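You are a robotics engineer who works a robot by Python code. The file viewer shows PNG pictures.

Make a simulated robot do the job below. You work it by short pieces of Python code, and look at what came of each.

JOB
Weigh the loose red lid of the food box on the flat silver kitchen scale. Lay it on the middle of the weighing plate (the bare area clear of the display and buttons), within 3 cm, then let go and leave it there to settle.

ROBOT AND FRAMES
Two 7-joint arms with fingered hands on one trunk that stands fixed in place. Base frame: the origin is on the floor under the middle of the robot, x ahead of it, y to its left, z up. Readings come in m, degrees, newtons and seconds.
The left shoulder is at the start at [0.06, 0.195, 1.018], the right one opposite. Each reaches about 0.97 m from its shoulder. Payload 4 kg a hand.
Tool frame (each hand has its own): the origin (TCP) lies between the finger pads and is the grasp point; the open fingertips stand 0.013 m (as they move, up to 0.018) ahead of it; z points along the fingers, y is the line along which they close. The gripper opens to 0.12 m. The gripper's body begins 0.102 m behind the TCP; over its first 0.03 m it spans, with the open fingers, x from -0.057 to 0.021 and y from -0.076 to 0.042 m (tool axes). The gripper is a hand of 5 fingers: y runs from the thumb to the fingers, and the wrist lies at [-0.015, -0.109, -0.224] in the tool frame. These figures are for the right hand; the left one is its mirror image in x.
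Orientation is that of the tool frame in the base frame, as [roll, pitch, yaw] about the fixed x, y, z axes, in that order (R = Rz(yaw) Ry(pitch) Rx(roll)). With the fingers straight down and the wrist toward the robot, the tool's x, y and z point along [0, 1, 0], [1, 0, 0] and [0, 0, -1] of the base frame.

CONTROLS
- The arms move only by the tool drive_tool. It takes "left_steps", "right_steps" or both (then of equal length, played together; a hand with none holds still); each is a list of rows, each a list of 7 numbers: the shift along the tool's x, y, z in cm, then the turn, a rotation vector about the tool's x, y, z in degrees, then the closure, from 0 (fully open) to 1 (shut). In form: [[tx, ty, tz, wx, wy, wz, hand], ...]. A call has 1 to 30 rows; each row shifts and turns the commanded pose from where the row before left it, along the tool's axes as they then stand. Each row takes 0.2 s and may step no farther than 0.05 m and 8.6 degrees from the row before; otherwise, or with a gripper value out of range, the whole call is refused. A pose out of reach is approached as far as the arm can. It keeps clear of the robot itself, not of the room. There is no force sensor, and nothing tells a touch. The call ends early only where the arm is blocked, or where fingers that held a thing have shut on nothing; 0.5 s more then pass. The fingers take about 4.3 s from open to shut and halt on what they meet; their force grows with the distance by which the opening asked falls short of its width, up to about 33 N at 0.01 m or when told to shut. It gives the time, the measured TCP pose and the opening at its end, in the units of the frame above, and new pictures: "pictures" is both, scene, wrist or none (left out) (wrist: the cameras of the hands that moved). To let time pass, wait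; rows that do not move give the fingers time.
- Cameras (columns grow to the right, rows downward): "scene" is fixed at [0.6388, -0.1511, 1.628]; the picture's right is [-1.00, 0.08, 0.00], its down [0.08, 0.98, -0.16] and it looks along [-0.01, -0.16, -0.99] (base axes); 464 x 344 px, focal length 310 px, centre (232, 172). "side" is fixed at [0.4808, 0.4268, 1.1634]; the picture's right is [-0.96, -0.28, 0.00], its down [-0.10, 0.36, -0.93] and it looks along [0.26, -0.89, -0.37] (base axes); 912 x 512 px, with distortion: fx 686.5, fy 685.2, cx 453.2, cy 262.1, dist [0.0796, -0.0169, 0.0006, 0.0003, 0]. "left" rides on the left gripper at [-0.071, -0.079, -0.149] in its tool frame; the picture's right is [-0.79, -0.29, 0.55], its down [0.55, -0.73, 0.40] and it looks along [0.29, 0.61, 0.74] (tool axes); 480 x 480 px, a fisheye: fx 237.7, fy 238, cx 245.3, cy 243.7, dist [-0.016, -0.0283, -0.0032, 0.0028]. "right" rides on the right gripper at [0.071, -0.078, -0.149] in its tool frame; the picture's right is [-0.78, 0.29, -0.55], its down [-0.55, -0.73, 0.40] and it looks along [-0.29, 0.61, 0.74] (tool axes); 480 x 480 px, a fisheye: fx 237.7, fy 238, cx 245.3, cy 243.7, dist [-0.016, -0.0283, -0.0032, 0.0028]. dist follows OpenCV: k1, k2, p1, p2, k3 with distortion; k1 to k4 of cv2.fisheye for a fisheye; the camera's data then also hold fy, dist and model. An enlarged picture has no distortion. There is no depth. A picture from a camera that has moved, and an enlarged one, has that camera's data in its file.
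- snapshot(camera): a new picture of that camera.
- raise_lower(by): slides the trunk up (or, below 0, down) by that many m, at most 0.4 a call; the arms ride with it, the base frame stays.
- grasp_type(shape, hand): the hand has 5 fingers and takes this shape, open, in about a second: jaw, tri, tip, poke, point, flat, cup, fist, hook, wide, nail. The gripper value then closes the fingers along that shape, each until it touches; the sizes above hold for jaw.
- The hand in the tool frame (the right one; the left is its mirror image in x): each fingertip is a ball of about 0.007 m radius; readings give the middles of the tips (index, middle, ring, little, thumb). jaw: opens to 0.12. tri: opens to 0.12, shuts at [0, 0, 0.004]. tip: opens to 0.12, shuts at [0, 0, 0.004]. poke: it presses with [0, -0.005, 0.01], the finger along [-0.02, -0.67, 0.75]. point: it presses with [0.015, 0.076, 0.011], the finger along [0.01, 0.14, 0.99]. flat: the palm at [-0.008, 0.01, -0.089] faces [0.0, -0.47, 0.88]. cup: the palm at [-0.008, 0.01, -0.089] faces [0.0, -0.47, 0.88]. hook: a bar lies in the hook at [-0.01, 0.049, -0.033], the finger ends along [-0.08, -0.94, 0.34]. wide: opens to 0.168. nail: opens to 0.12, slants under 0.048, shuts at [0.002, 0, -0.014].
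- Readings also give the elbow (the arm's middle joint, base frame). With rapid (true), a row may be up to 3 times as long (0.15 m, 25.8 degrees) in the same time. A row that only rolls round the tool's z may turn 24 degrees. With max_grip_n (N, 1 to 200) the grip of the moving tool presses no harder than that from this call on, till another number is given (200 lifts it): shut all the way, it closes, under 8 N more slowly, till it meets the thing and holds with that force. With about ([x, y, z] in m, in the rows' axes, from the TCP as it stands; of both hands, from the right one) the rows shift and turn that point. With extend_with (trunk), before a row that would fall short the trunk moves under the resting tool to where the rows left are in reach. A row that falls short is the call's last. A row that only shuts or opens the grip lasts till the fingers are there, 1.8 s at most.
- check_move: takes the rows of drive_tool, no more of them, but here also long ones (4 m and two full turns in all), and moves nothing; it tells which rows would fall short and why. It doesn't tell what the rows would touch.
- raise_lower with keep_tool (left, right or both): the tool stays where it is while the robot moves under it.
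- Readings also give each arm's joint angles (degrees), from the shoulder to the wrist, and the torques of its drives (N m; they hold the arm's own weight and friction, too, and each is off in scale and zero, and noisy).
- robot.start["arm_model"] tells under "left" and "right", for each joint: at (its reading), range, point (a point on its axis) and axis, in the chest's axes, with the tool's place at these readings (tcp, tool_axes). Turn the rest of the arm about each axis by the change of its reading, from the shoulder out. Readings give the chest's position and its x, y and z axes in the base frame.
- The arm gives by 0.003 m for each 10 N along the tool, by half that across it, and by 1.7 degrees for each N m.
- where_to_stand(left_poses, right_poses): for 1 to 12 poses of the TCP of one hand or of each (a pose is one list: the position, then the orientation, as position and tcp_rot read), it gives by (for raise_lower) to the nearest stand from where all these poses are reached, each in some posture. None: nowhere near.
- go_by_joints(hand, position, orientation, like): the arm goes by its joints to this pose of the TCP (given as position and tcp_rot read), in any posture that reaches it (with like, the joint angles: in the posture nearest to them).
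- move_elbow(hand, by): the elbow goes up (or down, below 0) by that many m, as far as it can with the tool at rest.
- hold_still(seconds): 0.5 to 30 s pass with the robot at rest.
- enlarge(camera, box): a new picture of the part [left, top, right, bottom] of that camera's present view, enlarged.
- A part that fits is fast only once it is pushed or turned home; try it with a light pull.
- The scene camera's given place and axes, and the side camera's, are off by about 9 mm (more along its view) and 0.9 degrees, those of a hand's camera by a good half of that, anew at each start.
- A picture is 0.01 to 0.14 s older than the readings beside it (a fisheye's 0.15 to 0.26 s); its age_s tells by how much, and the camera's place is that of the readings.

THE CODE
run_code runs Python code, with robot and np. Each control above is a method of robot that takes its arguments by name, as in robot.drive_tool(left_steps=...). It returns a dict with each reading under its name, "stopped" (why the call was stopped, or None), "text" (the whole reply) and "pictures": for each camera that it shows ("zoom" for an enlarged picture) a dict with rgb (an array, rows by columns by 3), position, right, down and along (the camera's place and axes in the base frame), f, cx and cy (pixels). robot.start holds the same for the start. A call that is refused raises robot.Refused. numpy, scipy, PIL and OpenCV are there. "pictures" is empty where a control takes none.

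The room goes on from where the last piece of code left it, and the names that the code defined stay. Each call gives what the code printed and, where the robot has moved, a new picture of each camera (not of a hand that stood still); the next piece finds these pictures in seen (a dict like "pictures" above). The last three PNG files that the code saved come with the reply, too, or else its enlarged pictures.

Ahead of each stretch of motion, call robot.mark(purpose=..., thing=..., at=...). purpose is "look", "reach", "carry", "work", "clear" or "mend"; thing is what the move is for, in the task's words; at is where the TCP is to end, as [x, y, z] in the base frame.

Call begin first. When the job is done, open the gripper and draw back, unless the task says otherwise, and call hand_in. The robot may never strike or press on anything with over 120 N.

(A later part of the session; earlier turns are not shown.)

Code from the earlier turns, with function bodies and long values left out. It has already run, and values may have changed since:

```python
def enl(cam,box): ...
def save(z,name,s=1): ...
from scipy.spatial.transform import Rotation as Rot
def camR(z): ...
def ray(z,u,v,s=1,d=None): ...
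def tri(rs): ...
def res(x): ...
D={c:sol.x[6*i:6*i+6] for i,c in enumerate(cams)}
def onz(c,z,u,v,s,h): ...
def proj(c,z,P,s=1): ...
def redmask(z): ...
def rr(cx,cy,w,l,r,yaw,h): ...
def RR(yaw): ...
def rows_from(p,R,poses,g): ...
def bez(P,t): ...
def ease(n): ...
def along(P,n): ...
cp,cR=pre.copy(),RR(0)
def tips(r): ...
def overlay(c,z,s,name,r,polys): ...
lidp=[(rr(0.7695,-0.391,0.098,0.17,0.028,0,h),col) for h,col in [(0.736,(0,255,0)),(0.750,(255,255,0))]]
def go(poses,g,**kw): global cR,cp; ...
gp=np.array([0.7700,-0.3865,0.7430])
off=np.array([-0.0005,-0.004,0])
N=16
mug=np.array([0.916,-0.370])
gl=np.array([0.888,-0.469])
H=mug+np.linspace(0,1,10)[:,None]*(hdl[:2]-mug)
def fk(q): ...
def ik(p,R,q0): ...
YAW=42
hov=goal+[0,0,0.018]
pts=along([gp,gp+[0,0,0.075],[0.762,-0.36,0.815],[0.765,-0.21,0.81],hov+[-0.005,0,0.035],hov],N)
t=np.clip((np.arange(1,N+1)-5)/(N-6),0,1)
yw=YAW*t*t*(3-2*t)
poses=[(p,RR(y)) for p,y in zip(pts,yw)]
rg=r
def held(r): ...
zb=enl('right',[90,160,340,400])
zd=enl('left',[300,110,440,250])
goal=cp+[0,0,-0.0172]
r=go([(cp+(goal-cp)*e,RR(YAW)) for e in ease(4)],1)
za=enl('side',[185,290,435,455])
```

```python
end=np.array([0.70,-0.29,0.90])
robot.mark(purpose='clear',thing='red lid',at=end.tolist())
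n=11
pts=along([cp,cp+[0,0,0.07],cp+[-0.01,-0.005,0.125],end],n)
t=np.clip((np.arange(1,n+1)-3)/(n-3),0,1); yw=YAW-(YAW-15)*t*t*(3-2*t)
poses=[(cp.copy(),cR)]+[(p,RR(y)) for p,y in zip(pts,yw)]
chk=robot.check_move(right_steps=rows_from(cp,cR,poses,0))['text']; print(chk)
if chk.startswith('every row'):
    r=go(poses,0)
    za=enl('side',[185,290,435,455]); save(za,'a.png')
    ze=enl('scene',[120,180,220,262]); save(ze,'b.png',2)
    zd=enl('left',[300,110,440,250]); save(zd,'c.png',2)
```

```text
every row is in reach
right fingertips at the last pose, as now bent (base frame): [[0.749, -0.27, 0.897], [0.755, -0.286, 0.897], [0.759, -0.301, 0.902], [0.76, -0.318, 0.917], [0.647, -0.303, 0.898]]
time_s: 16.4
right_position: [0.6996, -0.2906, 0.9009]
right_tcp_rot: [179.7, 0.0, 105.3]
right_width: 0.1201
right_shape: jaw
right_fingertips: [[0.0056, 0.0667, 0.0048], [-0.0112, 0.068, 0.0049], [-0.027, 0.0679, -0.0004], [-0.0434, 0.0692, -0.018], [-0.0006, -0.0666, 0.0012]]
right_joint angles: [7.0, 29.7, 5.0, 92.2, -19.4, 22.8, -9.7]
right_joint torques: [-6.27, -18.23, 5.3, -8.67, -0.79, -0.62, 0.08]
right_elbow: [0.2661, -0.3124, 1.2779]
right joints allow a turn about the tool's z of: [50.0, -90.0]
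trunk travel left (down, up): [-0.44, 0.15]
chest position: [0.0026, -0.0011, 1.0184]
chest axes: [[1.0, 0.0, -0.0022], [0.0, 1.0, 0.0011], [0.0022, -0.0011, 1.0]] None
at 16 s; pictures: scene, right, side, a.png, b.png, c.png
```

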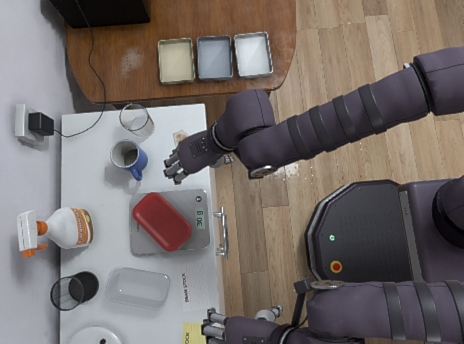

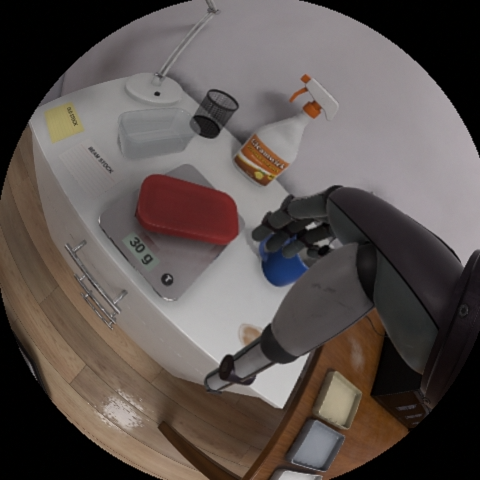

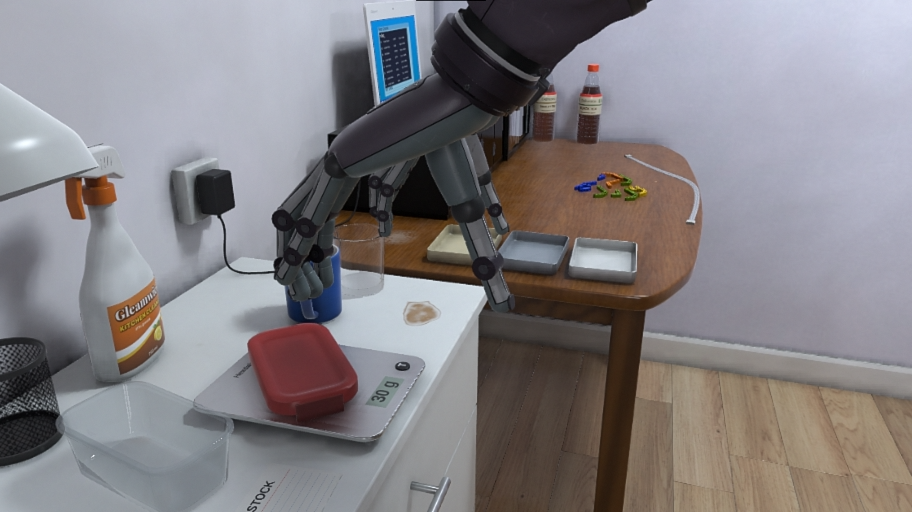

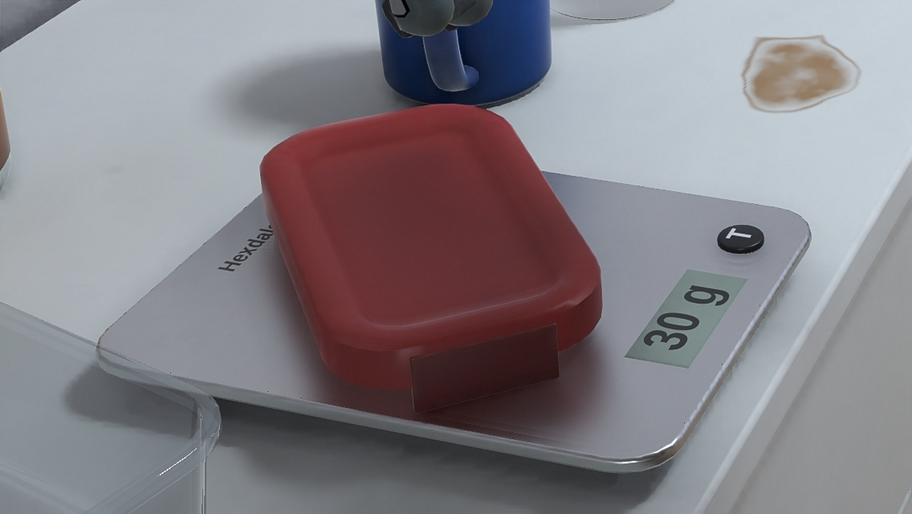

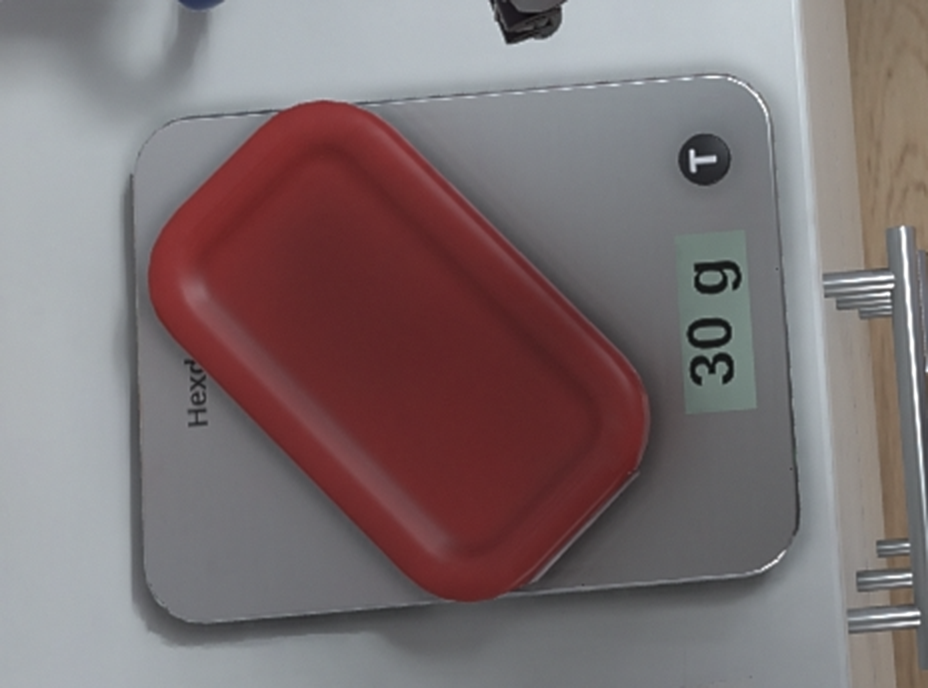

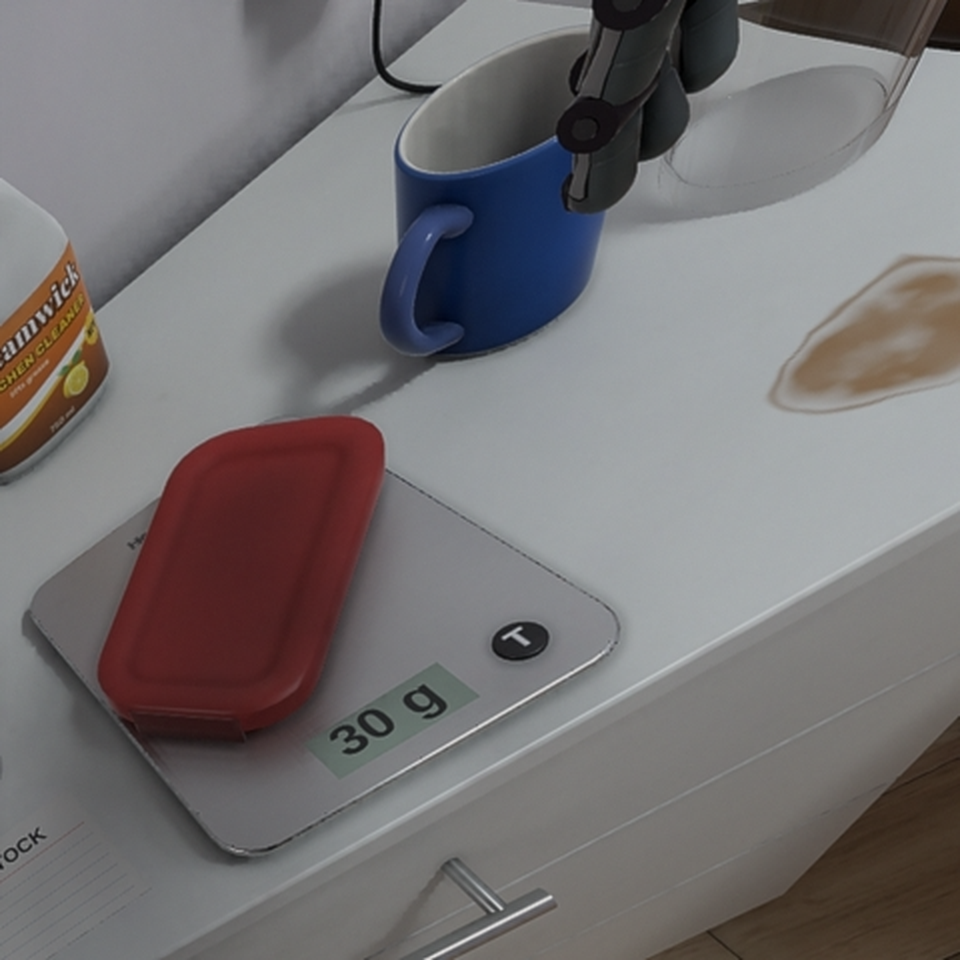

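```python
robot.hold_still(seconds=2)
ze=enl('scene',[120,180,220,262]); save(ze,'a.png',2)
v,u=np.nonzero(redmask(ze)); c=onz('scene',ze,u.mean()+.5,v.mean()+.5,1,0.762)
print(c, 'off middle (m):',np.linalg.norm(c[:2]-[(0.7462+0.9285)/2,-0.1814]))
```

```text
[ 0.83725035 -0.18039074  0.762     ] off middle (m): 0.0010141654915533293
at 18 s; pictures: scene, side, a.png
```

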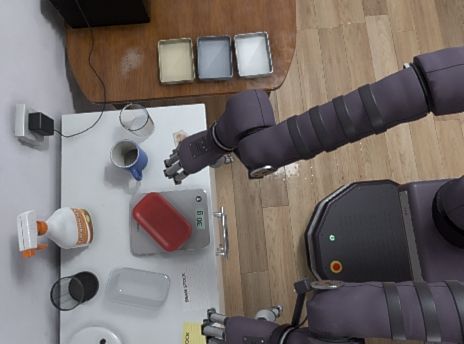

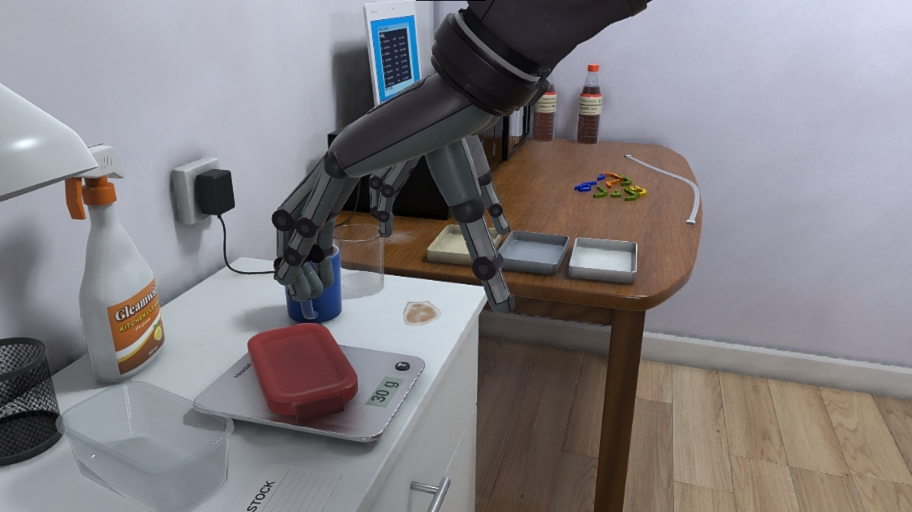

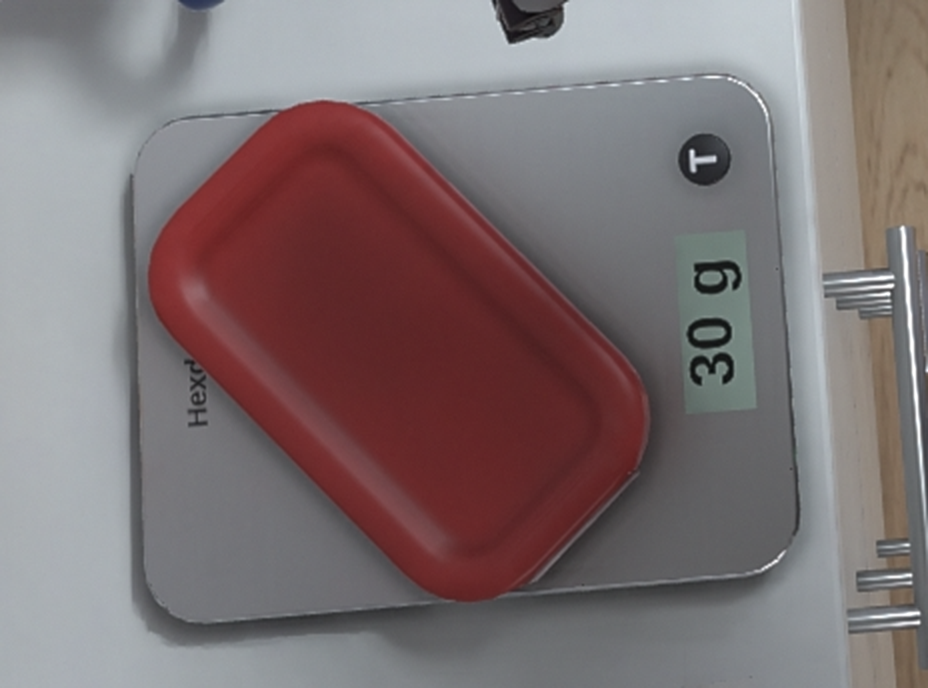

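Request:
hand_in()

```text
Handed in.
```

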